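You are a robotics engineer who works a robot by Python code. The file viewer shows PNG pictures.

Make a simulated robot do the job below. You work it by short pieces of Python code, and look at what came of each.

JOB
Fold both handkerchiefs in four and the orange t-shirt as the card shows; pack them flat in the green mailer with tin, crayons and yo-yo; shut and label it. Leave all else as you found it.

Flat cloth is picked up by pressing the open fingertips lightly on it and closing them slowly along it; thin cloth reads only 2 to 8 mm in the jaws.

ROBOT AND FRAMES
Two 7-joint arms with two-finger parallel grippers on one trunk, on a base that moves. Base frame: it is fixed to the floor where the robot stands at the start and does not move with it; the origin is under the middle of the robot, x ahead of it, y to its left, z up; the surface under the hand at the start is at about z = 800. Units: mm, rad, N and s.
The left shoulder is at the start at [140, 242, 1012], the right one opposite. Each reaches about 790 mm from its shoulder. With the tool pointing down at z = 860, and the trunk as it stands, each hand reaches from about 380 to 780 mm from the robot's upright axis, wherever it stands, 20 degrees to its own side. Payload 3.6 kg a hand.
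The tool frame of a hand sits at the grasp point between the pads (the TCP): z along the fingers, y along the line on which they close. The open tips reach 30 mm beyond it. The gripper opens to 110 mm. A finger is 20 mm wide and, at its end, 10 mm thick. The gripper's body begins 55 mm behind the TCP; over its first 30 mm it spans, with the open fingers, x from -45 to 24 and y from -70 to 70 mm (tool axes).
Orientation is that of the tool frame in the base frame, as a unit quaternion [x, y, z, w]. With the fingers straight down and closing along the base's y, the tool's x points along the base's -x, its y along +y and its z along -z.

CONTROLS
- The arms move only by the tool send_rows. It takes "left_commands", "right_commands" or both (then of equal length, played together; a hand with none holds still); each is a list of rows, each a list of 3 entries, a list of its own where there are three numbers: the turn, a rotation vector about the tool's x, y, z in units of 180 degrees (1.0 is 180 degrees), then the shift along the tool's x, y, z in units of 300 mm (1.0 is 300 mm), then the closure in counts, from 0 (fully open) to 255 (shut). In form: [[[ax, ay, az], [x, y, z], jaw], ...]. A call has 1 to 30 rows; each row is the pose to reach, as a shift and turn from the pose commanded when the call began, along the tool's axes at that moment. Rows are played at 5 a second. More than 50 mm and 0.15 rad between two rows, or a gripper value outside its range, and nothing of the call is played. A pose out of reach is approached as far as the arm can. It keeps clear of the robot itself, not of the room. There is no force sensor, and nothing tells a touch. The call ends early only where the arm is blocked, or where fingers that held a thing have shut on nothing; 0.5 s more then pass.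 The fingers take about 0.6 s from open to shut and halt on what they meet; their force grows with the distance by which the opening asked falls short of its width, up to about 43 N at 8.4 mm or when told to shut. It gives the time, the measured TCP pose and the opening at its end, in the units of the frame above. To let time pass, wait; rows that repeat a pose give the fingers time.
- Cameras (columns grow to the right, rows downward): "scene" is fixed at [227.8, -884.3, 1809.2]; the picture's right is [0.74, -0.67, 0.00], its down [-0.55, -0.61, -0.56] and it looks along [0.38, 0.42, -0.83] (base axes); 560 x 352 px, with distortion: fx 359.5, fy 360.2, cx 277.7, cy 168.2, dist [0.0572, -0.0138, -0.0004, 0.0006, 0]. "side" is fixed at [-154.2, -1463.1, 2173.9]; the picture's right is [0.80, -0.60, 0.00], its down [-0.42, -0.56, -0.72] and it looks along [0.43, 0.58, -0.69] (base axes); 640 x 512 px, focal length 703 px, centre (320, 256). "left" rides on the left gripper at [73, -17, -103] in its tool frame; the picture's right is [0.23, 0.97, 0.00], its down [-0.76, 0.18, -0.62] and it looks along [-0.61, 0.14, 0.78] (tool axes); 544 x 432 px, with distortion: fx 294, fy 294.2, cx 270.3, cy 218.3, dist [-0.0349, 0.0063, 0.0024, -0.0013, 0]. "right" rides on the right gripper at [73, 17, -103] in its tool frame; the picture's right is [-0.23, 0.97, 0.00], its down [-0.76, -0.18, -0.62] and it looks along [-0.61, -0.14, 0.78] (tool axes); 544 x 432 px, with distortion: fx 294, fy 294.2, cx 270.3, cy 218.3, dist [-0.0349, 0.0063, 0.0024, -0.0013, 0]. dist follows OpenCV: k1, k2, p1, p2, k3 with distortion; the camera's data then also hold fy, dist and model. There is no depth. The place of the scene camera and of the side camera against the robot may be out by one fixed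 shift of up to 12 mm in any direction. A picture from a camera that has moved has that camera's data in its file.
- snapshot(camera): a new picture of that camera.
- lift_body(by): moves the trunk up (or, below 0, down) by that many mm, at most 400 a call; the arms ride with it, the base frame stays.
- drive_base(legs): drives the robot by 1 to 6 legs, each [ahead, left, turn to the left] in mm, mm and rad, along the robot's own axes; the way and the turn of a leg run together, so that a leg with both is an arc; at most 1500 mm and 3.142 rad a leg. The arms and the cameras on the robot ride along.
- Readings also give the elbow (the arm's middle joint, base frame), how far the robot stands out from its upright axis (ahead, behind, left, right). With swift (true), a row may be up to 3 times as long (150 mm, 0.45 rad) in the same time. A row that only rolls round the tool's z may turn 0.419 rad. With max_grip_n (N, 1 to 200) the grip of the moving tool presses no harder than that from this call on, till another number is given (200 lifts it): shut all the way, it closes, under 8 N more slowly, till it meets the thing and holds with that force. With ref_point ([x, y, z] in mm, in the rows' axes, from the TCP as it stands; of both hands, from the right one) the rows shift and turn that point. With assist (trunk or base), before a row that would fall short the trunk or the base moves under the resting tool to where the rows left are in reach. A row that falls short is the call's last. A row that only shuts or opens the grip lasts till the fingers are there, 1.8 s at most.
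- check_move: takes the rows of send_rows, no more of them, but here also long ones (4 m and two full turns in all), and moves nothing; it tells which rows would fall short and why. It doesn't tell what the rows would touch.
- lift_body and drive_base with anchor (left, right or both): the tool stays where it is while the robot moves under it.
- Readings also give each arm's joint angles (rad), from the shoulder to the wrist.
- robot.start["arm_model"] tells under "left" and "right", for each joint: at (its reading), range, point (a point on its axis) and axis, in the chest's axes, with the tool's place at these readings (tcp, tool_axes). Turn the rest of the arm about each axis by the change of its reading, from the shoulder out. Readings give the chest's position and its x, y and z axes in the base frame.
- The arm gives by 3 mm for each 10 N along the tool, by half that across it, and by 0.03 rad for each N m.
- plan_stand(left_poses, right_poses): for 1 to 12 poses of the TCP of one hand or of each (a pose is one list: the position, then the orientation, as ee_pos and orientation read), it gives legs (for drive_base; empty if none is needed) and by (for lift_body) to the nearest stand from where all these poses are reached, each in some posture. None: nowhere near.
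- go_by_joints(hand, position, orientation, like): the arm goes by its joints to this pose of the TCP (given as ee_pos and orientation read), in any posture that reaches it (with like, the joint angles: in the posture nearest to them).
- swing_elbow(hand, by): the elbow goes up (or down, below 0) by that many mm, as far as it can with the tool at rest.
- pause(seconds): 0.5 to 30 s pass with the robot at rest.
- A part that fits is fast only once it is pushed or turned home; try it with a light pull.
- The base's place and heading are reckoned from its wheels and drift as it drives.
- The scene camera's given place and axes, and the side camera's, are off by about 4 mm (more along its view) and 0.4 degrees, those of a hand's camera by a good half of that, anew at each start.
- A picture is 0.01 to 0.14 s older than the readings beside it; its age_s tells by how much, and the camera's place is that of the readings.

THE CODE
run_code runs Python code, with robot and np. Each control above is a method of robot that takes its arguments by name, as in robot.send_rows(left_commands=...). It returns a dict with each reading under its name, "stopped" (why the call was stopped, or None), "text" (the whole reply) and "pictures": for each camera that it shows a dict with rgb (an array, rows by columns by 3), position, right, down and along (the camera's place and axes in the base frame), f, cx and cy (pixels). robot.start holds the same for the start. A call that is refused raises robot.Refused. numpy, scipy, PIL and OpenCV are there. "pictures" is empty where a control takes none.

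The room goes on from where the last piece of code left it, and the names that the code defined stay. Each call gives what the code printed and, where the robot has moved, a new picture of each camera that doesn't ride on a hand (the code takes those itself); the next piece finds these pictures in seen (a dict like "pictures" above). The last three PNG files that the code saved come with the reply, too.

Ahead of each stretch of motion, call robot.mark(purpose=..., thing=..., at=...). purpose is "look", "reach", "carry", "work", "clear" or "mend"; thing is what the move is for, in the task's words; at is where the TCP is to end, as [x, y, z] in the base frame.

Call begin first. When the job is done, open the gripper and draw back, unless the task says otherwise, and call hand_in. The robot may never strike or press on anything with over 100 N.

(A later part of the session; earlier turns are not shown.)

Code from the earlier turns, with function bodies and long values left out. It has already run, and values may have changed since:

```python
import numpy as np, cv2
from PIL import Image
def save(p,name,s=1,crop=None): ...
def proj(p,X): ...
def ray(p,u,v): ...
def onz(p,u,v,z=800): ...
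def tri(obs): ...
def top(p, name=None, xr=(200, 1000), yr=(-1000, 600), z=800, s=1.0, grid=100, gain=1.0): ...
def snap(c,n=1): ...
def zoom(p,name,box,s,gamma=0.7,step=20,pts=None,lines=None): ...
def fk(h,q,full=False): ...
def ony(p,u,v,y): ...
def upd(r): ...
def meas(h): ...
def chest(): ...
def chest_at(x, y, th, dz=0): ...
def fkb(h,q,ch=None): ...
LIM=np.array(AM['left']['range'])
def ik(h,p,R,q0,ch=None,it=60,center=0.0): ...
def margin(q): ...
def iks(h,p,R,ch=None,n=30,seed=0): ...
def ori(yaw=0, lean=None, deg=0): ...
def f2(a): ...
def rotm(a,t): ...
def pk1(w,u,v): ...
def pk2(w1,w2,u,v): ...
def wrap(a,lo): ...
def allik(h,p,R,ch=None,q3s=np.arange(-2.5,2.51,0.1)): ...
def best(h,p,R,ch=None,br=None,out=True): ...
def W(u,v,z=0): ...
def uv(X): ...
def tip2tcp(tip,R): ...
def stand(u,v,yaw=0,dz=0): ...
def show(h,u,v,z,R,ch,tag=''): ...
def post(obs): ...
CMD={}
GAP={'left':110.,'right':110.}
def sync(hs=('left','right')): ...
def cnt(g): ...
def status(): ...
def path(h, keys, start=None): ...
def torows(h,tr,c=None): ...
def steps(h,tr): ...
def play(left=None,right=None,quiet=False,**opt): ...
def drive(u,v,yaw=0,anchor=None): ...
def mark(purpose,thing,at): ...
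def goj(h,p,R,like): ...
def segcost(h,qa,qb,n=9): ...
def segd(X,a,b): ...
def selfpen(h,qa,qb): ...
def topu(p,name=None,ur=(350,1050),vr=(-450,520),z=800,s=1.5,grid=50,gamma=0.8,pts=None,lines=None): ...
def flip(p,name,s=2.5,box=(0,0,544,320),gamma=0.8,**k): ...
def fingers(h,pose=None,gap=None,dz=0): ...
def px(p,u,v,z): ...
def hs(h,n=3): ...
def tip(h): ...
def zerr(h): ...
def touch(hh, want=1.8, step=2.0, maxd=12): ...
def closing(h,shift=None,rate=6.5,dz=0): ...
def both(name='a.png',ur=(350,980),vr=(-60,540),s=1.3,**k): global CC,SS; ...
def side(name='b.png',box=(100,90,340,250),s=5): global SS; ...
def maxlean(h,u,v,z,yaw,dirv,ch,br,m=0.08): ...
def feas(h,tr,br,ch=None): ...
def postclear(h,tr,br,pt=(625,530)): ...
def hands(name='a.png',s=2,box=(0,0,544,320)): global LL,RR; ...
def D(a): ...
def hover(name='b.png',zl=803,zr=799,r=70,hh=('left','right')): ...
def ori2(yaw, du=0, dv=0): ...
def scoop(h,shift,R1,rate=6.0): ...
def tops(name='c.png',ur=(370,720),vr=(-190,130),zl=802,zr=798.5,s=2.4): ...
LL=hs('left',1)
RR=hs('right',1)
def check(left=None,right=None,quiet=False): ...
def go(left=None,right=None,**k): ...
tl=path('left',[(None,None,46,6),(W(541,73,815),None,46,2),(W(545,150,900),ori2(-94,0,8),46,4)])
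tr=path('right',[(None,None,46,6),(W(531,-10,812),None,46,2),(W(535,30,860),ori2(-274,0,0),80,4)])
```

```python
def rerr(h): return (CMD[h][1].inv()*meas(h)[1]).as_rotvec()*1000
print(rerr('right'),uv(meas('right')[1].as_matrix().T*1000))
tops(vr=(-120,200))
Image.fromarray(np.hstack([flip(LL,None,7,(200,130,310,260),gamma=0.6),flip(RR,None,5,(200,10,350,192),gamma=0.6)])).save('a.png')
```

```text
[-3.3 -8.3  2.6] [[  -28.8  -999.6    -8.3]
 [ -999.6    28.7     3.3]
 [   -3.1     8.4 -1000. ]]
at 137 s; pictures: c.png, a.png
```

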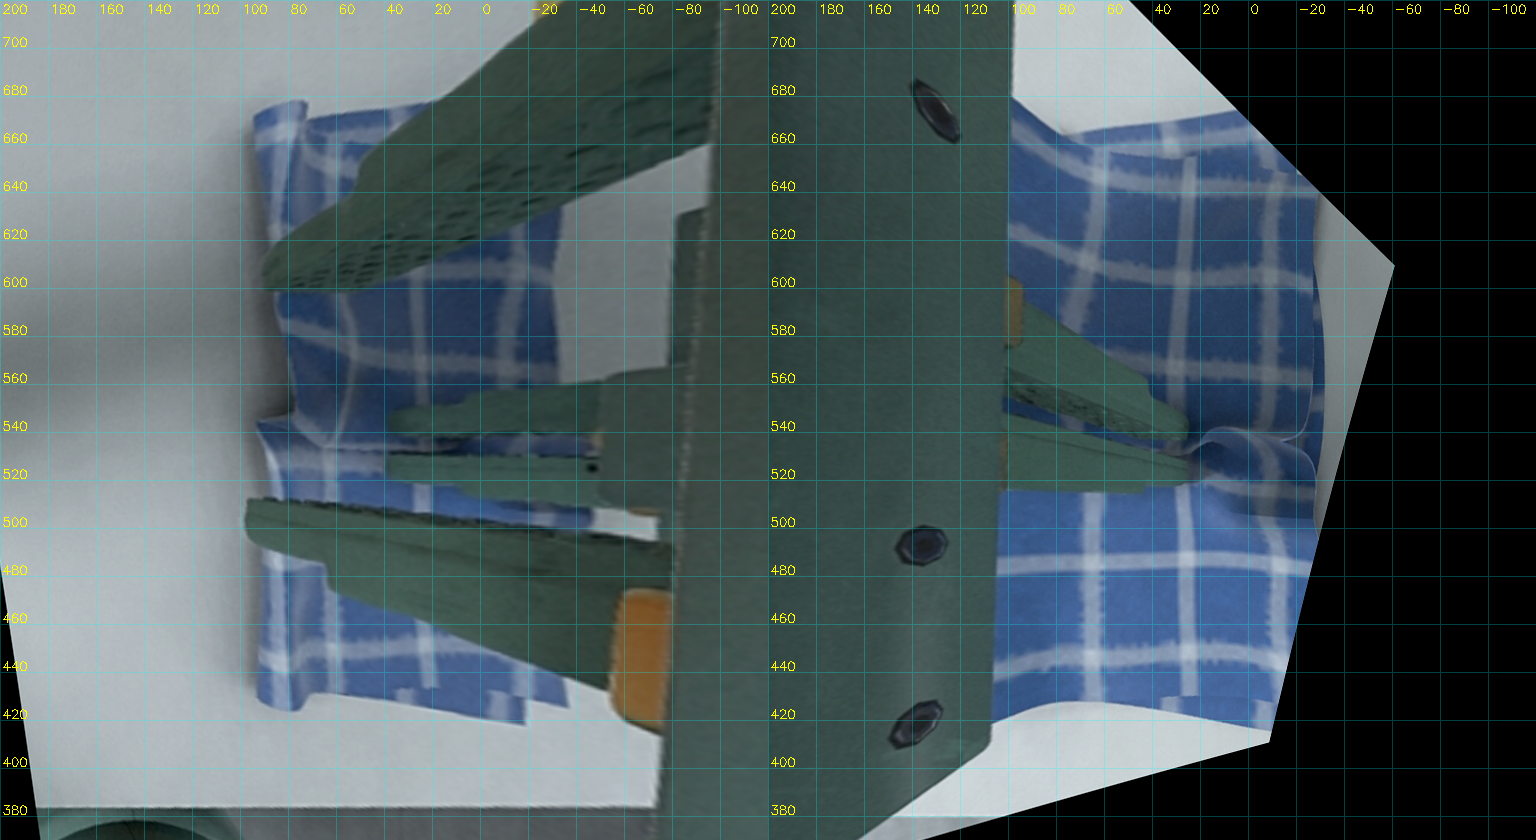

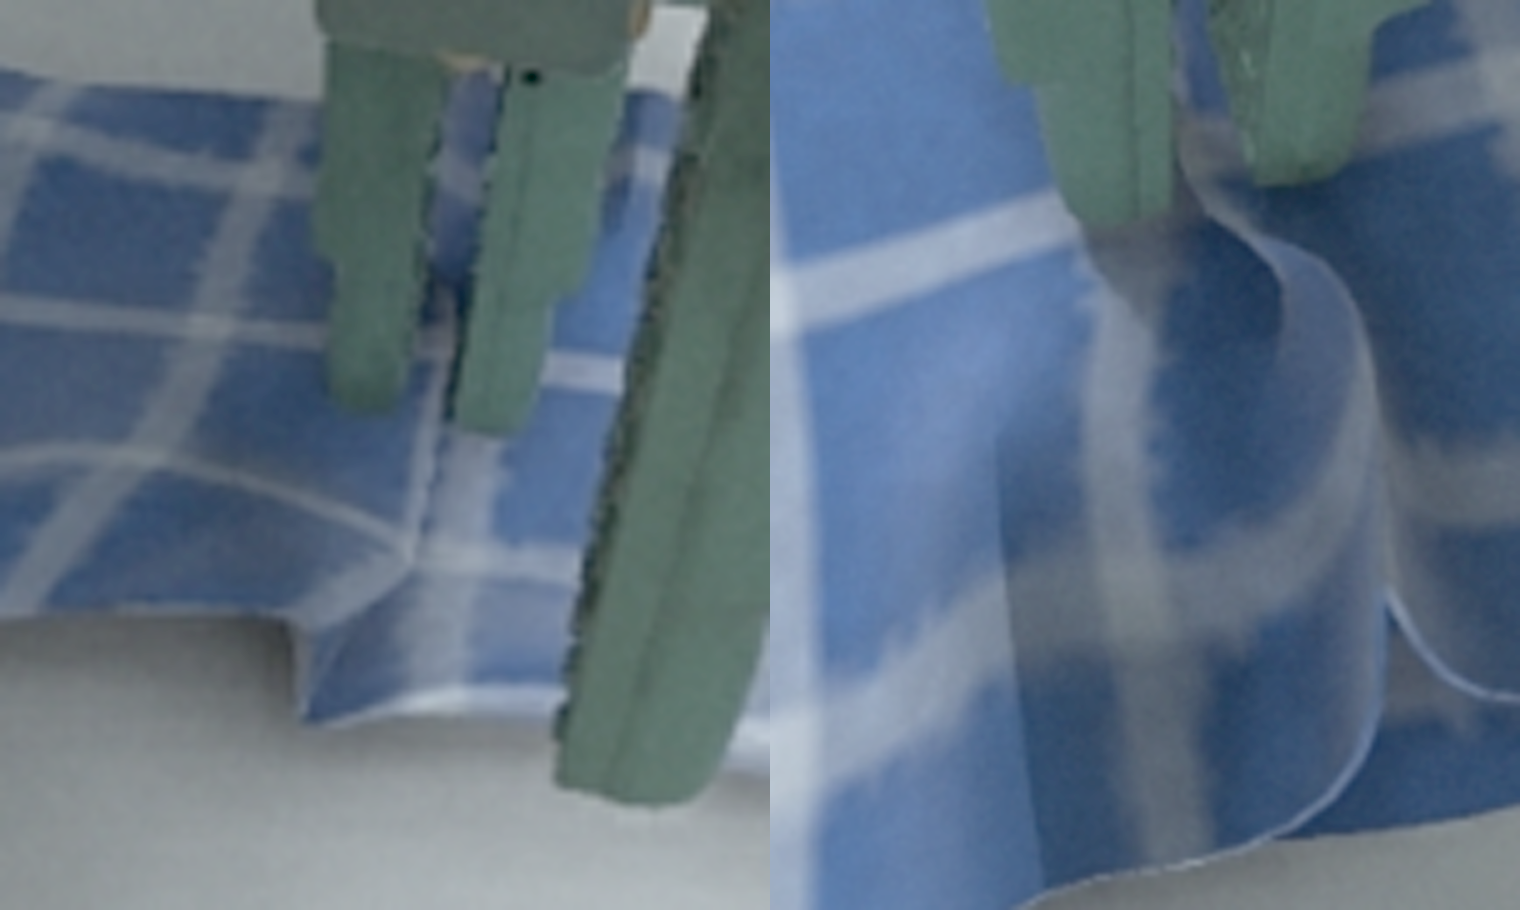

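```python
GAP['right']=13
mark('mend','blue handkerchief',W(455,34,830))
tr=path('right',[(W(528,34,798.6),None,18,2),(W(452,34,798.2),None,18,7)])
go(None,tr)
hands(); tops(ur=(320,680),vr=(-120,200))
```

```text
l uv [544.2 155.4 929.3] tip [544.1 151.  899.6] err [-0.8  1.2 -0.4] 0.01 gap 45.9 q [2.01, 0.68, -1.34, 1.97, 2.49, -2.05, 0.37] el [ 445.1  444.5 1044.1]
r uv [453.   34.2 829.7] tip [453.1  34.4 799.7] err [1.  0.2 1.5] 0.009 gap 17.7 q [2.02, 0.22, -1.64, 2.05, -2.05, 1.78, 2.89] el [ 499.8 -251.4 1043.9]
base [52.1 27.4] 0.4 chest [ 170.7   26.6 1018.7] t 138.9 stopped None
at 139 s; pictures: scene, side, a.png, c.png
```

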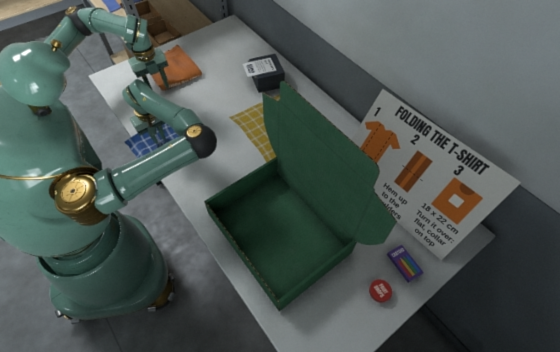

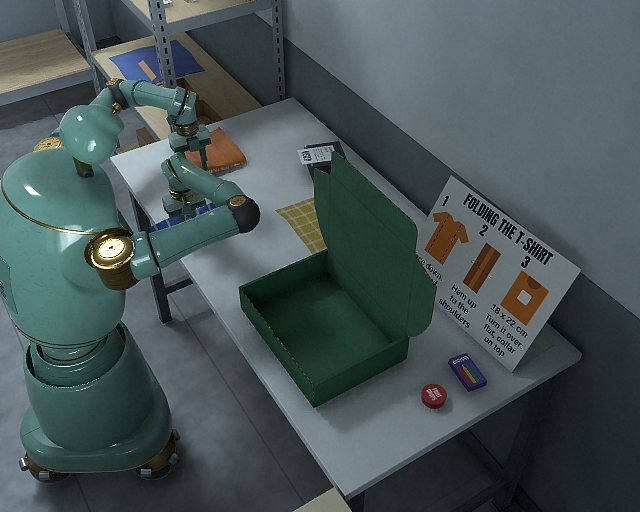

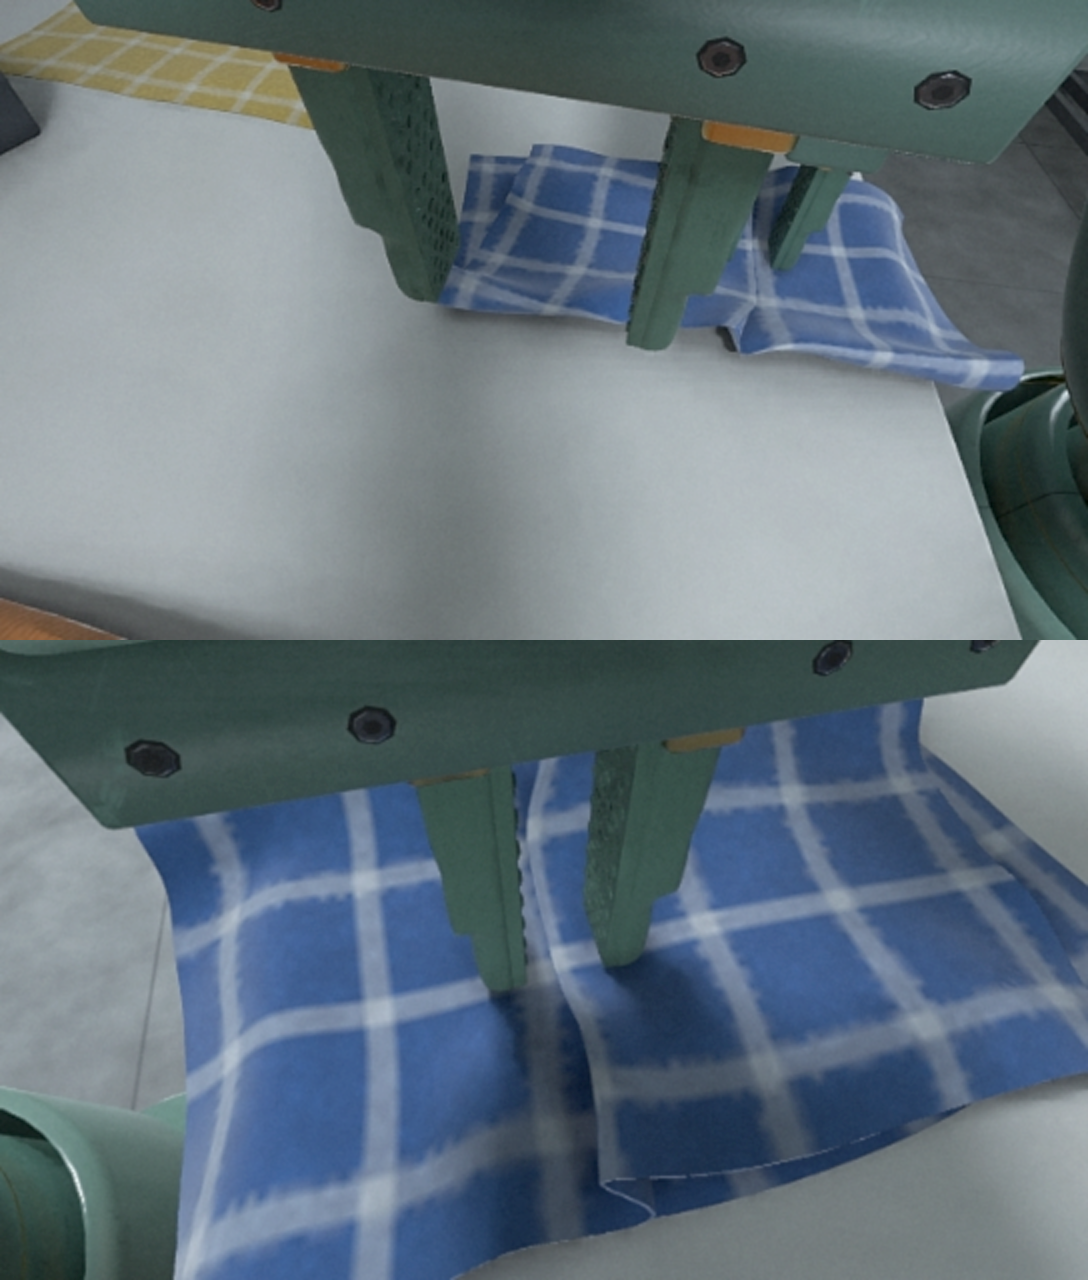

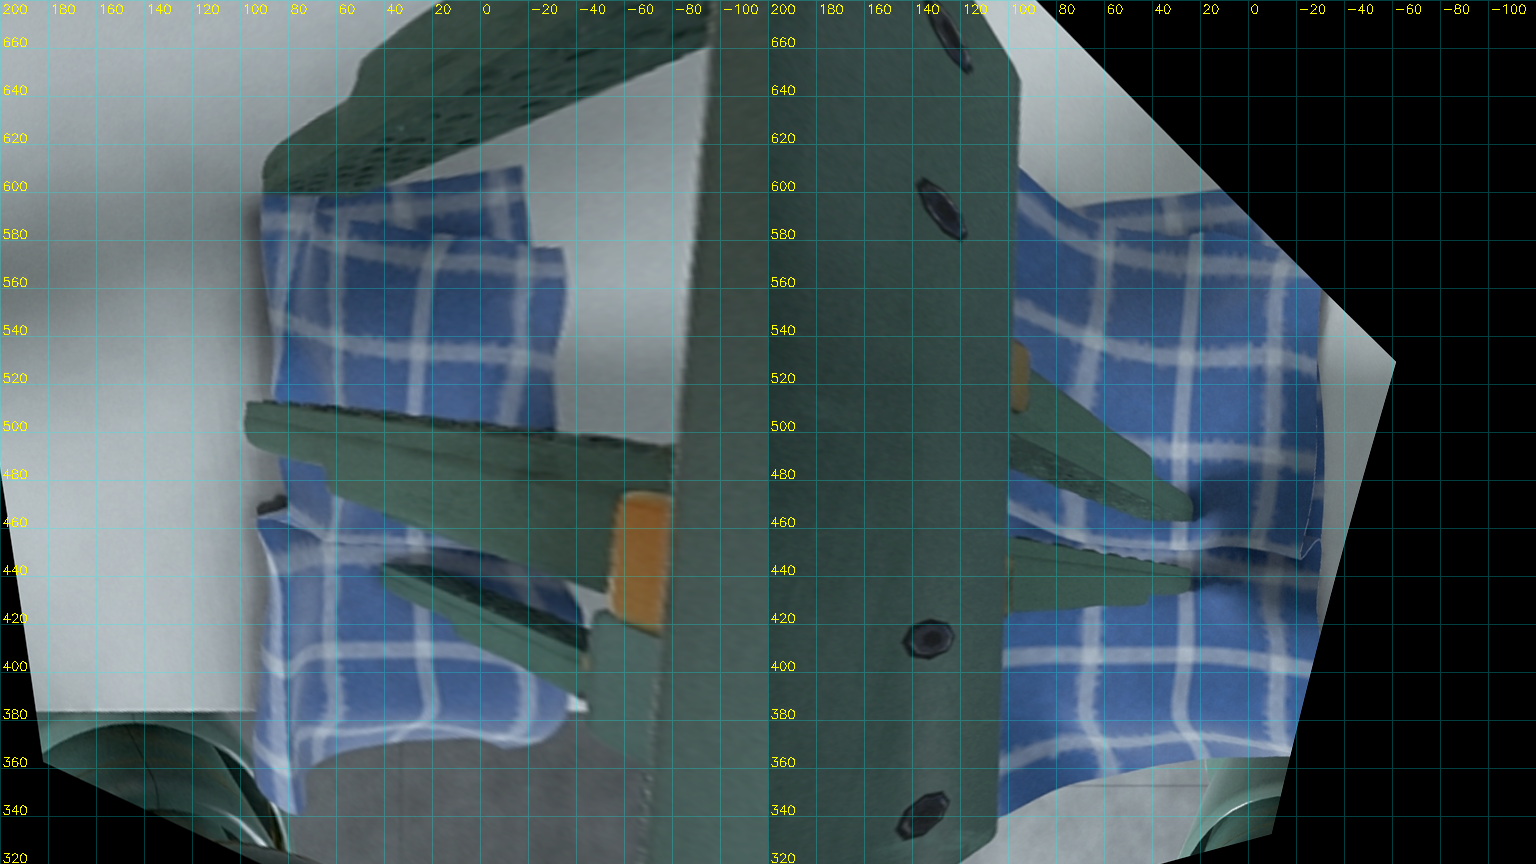

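```python
import inspect
status()
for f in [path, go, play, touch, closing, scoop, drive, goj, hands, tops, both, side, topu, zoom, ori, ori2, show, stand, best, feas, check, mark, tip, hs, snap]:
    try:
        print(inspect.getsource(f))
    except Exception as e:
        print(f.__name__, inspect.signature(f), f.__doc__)
```

```text
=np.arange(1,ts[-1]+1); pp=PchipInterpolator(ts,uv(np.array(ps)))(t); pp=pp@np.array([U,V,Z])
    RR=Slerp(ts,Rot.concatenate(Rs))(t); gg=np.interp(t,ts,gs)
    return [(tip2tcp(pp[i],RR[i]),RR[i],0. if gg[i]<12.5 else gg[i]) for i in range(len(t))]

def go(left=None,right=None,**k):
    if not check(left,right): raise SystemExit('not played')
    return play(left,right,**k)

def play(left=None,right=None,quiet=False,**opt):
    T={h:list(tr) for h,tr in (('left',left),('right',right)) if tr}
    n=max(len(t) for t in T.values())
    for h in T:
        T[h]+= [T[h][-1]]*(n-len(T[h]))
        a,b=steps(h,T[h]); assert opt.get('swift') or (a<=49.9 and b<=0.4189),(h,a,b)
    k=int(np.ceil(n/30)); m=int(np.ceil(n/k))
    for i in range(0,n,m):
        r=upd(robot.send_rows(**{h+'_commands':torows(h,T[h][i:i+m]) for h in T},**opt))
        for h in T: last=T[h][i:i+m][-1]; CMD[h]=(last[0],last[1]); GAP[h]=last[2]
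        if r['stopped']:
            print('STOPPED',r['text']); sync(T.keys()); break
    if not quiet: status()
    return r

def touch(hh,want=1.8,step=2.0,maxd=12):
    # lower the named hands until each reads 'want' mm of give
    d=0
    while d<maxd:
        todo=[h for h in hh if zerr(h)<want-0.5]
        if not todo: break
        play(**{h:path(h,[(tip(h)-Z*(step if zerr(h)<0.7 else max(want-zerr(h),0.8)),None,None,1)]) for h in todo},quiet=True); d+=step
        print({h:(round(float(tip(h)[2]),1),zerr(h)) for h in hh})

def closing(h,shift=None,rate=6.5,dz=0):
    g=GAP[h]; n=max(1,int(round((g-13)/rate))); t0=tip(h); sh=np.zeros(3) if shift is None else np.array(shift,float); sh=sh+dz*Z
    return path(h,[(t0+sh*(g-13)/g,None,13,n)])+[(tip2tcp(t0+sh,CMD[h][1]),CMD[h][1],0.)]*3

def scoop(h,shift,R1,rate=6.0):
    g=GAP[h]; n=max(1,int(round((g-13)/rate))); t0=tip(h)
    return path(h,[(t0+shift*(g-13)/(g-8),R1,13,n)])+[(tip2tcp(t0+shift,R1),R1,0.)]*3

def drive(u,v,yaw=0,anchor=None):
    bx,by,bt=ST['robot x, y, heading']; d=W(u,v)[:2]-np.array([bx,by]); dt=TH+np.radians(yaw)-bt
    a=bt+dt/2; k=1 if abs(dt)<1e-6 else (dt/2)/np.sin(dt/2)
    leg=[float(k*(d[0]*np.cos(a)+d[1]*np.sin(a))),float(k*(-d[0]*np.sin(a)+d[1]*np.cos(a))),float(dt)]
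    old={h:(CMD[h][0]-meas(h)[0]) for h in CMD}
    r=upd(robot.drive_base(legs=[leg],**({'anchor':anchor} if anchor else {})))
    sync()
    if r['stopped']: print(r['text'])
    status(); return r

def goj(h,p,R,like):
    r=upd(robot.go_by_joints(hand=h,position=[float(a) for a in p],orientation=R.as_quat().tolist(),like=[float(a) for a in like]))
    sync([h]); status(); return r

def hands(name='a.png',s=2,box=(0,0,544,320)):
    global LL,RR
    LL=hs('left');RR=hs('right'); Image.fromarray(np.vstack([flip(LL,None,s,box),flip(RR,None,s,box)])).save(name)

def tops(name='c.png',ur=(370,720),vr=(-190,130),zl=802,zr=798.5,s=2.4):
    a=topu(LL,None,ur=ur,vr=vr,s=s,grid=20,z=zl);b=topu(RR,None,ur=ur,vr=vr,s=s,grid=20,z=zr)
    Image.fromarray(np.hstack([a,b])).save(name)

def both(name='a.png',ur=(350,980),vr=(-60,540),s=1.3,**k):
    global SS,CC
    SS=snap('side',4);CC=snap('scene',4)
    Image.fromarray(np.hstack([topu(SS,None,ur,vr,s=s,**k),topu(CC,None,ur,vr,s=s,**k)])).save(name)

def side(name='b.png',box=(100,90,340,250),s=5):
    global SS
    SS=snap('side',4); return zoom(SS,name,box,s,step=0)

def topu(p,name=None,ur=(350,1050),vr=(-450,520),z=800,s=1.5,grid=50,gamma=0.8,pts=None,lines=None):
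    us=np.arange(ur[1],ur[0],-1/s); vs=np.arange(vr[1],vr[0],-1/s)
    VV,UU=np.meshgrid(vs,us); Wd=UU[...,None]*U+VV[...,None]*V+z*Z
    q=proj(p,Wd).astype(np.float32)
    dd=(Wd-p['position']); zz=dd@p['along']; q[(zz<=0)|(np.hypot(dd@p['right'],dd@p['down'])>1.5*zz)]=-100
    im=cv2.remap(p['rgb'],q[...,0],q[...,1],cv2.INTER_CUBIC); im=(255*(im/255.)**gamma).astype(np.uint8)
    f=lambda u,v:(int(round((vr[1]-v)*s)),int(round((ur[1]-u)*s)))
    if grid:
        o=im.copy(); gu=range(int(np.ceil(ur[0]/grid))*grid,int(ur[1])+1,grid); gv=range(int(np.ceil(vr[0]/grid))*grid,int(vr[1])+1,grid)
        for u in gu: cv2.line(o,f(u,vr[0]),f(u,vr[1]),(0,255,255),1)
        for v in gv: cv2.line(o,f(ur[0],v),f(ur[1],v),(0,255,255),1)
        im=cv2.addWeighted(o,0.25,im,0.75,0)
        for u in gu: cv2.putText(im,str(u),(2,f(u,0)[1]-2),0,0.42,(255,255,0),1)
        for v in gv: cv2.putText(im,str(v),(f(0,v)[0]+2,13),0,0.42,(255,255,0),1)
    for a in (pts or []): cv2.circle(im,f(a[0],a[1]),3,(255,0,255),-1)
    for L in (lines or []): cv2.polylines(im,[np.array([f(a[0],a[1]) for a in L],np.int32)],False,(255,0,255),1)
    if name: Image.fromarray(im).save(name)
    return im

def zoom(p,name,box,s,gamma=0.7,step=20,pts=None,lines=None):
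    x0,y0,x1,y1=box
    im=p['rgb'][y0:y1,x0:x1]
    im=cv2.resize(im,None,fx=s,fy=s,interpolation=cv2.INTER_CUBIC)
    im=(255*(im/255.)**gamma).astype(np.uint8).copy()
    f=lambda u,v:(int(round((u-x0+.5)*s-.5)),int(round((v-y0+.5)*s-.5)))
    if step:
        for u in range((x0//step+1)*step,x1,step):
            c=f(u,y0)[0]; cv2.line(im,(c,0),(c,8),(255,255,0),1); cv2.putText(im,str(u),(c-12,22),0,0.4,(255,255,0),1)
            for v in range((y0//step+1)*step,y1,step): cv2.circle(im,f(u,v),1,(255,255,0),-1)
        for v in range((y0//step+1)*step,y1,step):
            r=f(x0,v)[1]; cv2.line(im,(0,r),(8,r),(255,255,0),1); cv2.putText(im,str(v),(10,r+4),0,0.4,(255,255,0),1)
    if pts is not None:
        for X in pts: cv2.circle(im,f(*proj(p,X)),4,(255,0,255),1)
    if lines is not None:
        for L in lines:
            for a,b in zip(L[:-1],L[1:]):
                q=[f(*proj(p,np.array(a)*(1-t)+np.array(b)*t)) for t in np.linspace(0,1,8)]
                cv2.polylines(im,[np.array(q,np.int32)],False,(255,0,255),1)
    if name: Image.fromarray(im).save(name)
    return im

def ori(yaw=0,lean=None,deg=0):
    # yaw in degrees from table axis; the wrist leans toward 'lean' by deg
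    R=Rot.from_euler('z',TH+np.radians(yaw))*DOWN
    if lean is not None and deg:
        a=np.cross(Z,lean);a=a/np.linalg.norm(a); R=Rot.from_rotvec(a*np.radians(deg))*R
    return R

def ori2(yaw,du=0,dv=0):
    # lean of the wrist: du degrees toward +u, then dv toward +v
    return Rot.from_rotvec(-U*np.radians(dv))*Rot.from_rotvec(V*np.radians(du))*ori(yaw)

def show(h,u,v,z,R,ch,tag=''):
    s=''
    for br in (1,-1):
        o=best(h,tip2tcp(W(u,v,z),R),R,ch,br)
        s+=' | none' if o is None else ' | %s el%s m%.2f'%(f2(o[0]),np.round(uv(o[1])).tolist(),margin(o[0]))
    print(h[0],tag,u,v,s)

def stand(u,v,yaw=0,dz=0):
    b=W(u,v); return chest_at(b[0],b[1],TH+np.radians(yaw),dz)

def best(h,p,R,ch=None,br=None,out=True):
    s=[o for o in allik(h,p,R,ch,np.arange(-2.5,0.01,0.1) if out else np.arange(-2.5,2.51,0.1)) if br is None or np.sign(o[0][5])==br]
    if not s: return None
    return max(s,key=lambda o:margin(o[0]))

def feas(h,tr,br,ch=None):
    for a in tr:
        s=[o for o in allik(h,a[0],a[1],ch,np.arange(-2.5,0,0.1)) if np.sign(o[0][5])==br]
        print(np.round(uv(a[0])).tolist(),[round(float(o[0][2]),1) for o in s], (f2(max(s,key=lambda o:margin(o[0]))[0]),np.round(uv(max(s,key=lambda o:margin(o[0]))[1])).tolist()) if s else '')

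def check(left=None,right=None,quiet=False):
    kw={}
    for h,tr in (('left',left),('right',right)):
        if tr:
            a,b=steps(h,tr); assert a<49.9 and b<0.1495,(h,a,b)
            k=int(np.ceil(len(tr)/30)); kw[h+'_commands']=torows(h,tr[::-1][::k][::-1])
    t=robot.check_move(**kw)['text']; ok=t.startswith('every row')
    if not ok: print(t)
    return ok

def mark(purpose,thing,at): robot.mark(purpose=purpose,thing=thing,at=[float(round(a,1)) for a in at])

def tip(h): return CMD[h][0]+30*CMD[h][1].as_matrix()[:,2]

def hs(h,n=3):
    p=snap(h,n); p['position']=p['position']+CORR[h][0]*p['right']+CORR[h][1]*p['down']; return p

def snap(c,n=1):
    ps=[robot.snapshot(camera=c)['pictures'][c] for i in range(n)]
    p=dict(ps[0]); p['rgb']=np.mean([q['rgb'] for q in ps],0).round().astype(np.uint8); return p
at 139 s; pictures: none, as the robot has not moved
```

```python
status()
SS=snap('side',4);CC=snap('scene',4)
zoom(SS,'a.png',(60,40,560,400),2.6,step=0)
zoom(CC,'b.png',(0,0,560,352),2.4,step=0)
hands('c.png',s=1.6,box=(0,0,544,432))
```

```text
l uv [544.2 155.4 929.3] tip [544.1 151.  899.6] err [-0.8  1.2 -0.4] 0.01 gap 45.9 q [2.01, 0.68, -1.34, 1.97, 2.49, -2.05, 0.37] el [ 445.1  444.5 1044.1]
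r uv [453.   34.2 829.7] tip [453.1  34.4 799.7] err [1.  0.2 1.5] 0.009 gap 17.7 q [2.02, 0.22, -1.64, 2.05, -2.05, 1.78, 2.89] el [ 499.8 -251.4 1043.9]
base [52.1 27.4] 0.4 chest [ 170.7   26.6 1018.7] t 138.9 stopped None
at 139 s; pictures: a.png, b.png, c.png
```

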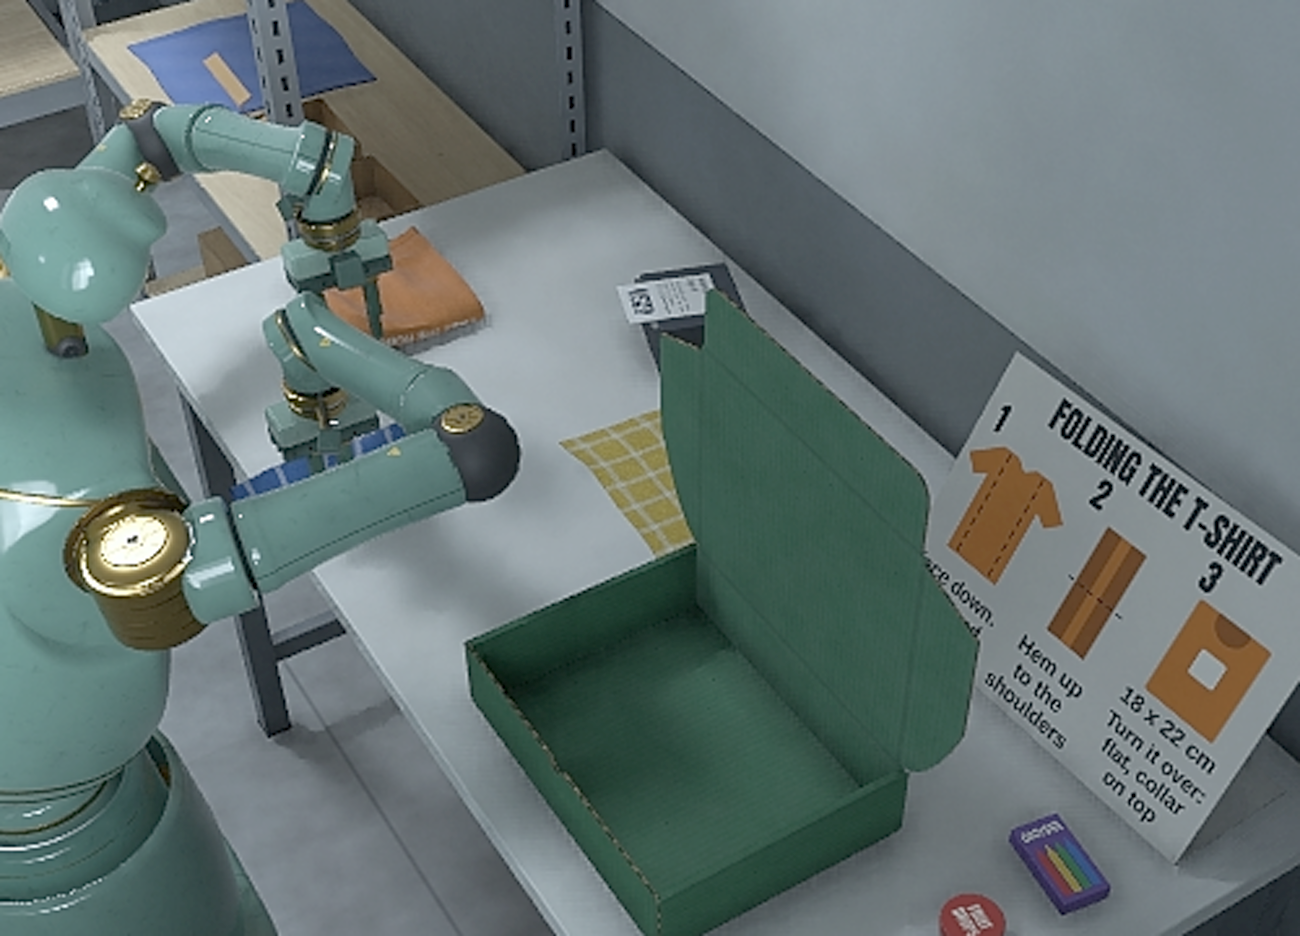

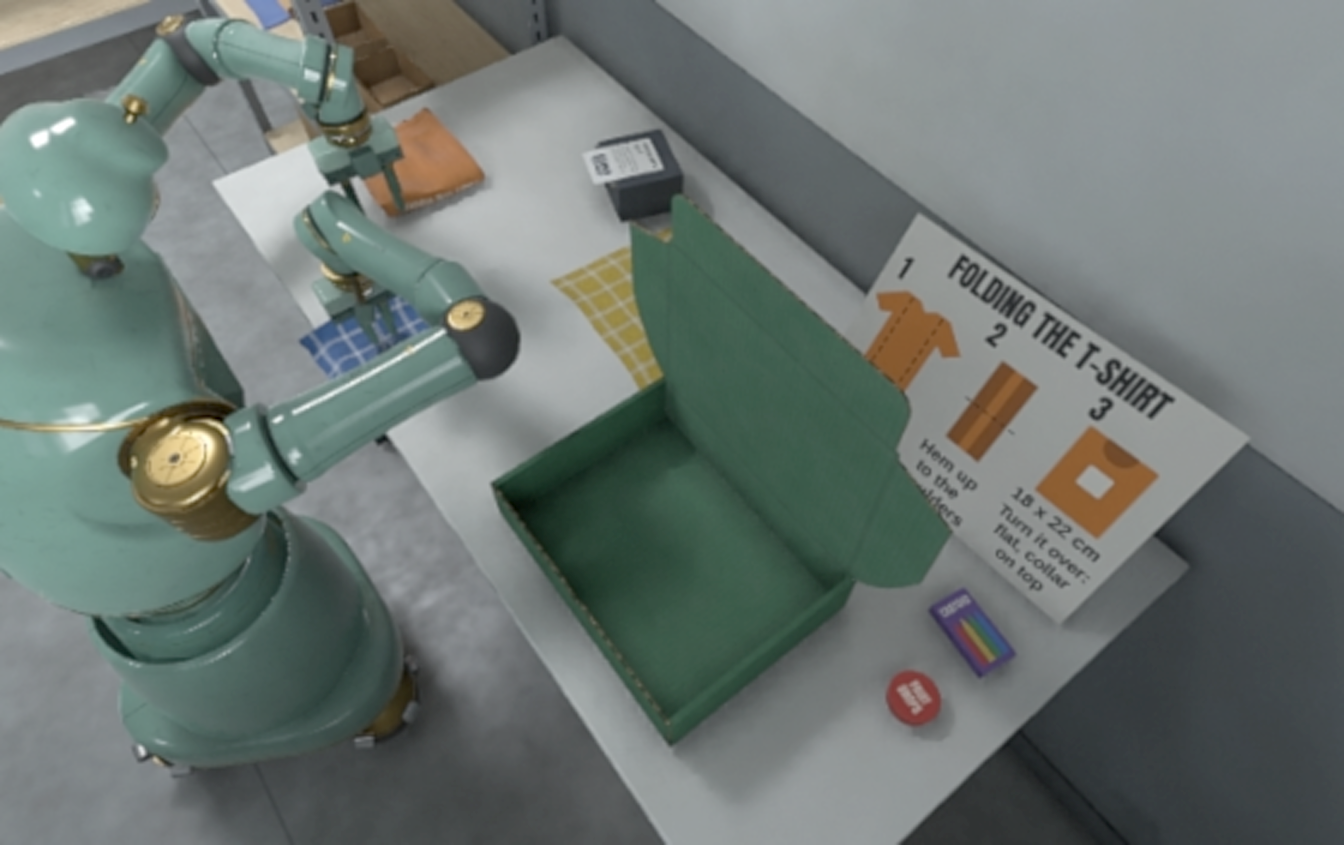

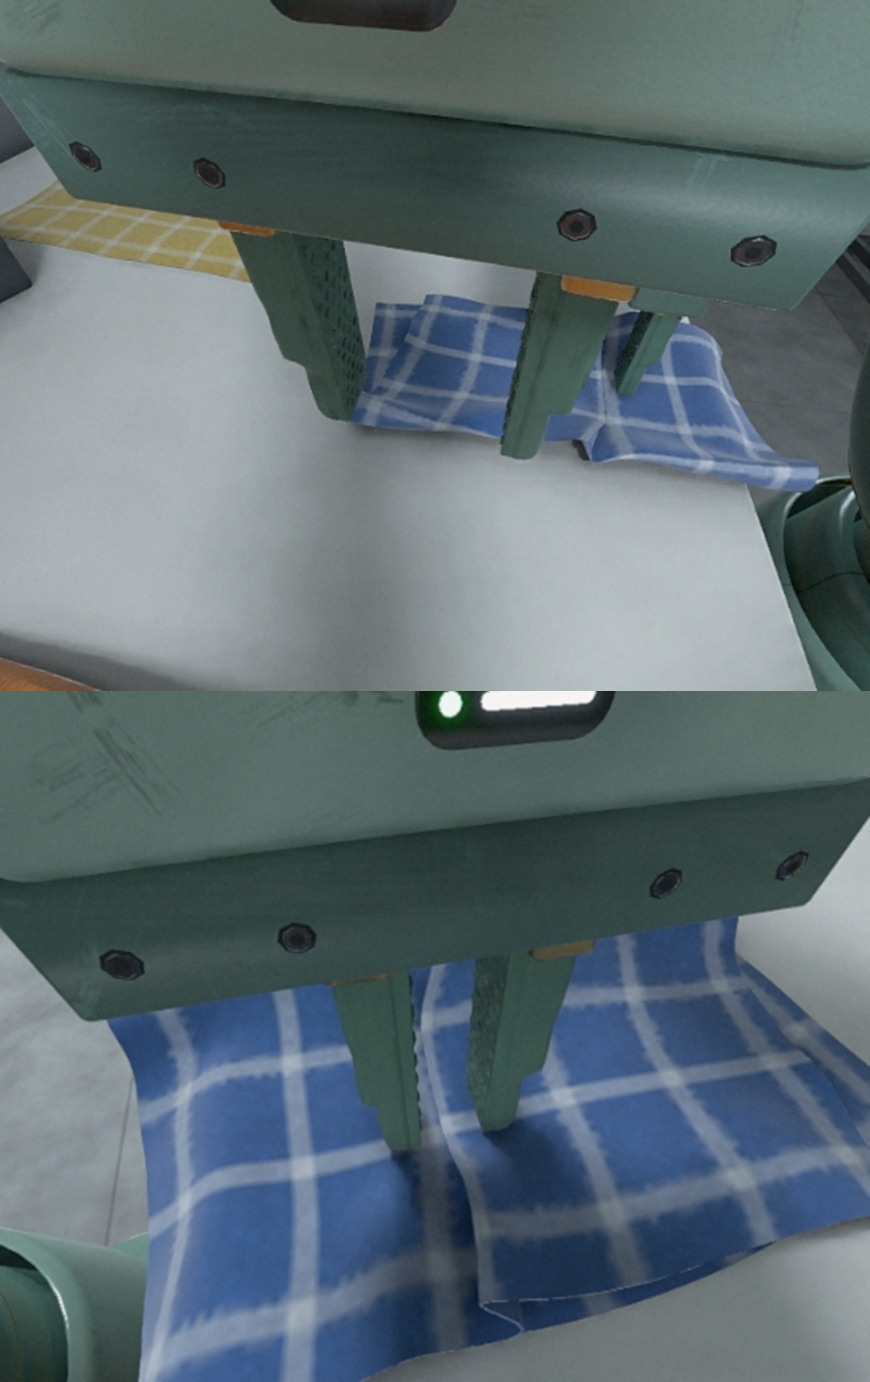

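```python
edge=[[W(381,-80,800.5),W(381,200,800.5)]]
a=zoom(LL,None,(10,100,190,250),6,step=10,lines=edge)
edge=[[W(377,-80,797),W(377,200,797)]]
b=zoom(RR,None,(380,0,544,250),3.6,step=20,lines=edge)
Image.fromarray(a).save('a.png');Image.fromarray(b).save('b.png')
zoom(CC,'c.png',(110,110,200,170),12,step=10,lines=[[W(383,-80,800),W(383,200,800)]])
```

```text
at 139 s; pictures: a.png, b.png, c.png
```

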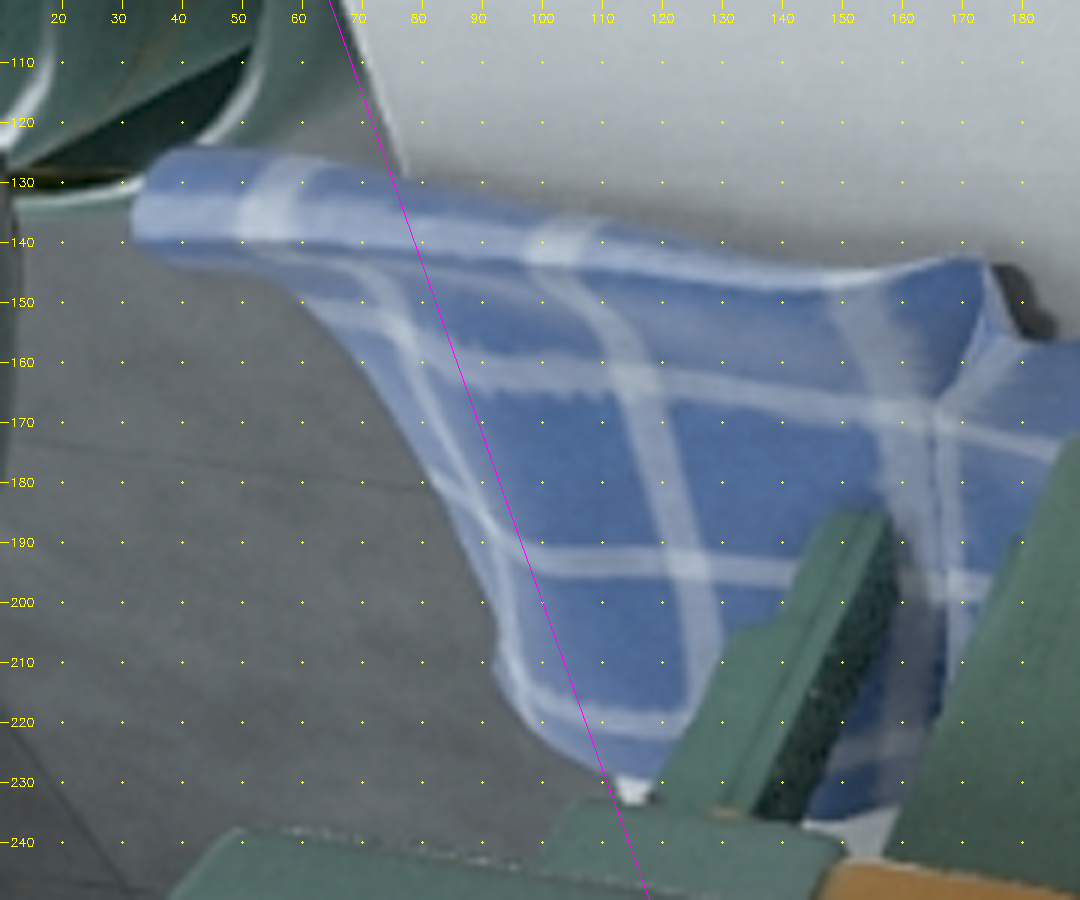

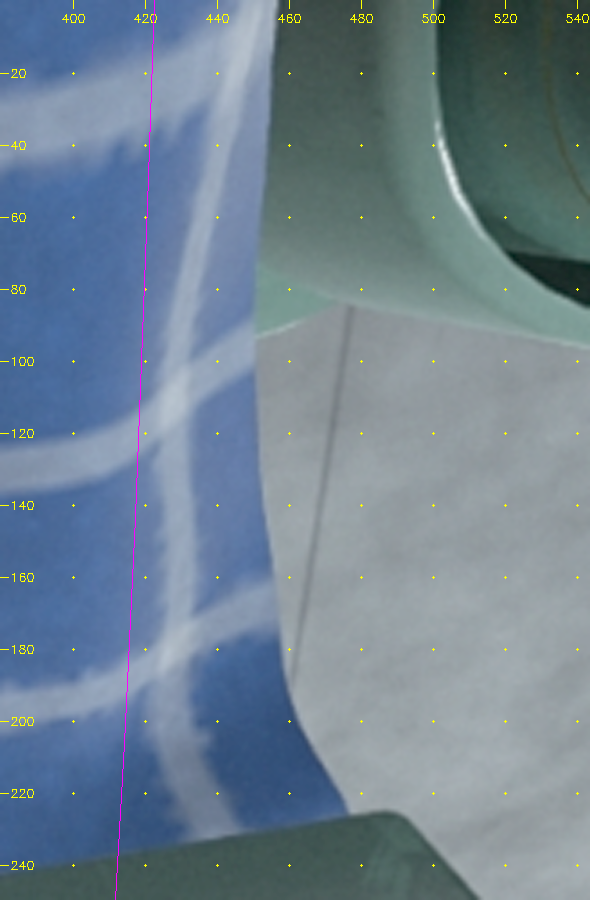

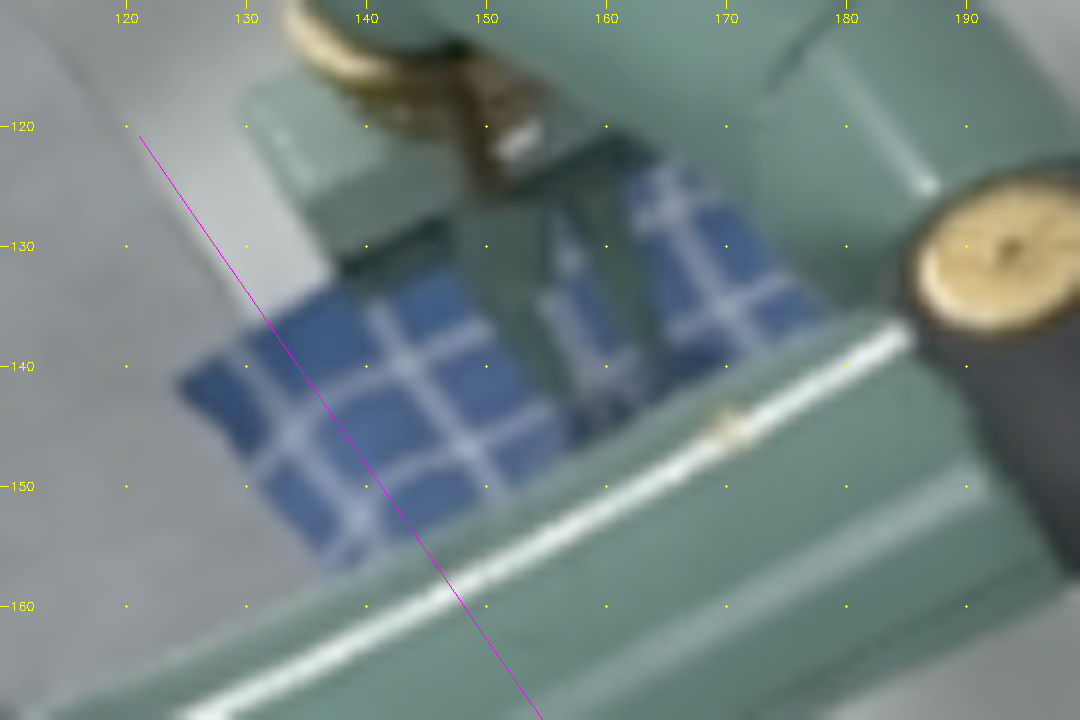

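```python
def T2(*obs):
    X,e=tri(obs); return uv(X).tolist(),np.round(e,1).tolist()
print('cam',uv(LL['position']),uv(RR['position']),uv(CC['position']))
print('stripeA end',T2((LL,61,150),(RR,457,167)),T2((LL,61,150),(RR,457,167),(CC,130.5,149)))
print('stripeA cross',T2((LL,76,153),(RR,428,179)),T2((LL,76,153),(RR,428,179),(CC,133.8,145.7)))
print('stripeB end',T2((LL,82,180),(RR,450,95)),T2((LL,82,180),(RR,450,95),(CC,136.3,157)))
print('stripeB cross',T2((LL,93,189),(RR,428,111)))
print('A x2',T2((LL,115,163),(CC,143.6,140)))
print('corner',T2((LL,32,137),(CC,124,141.6)))
print('table edge',uv(onz(LL,77.5,129,800.5)),uv(onz(LL,68,100,800.5)),uv(onz(LL,113,232,800.5)))
print(LIM)
```

```text
cam [ 529.9  244.4 1018.7] [432.  -38.1 932. ] [ 304.  -861.1 1809.2]
stripeA end ([354.64527796485595, 61.428734548498326, 793.2273127582029], [1.0, 1.0]) ([355.3508474804754, 62.08494985003813, 794.515221052177], [1.2, 1.5, 1.3])
stripeA cross ([370.7247901882879, 63.07827878831894, 796.5105069694915], [0.6, 0.6]) ([371.07598987283103, 64.21991462235356, 798.1637682072139], [1.3, 1.8, 2.2])
stripeB end ([360.4937872677331, 22.387415529524876, 789.154078537292], [1.1, 1.1]) ([359.1660877052898, 22.889531378724016, 789.0353740815702], [2.4, 0.1, 2.4])
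stripeB cross ([375.81482681390304, 22.41959267826757, 800.2867146279254], [1.6, 1.6])
A x2 ([409.1075056930027, 64.22544799718588, 804.3464653937206], [0.8, 0.8])
corner ([351.1756272094956, 88.47691660919648, 814.3256463115522], [0.9, 0.9])
table edge [383.3  92.5 800.5] [383.7 118.3 800.5] [382.9 -44.1 800.5]
[[-1.2  3. ]
 [-0.4  2.6]
 [-2.6  2.6]
 [ 0.   2.5]
 [-2.9  2.9]
 [-2.9  2.9]
 [-3.   3. ]]
at 139 s; pictures: none, as the robot has not moved
```

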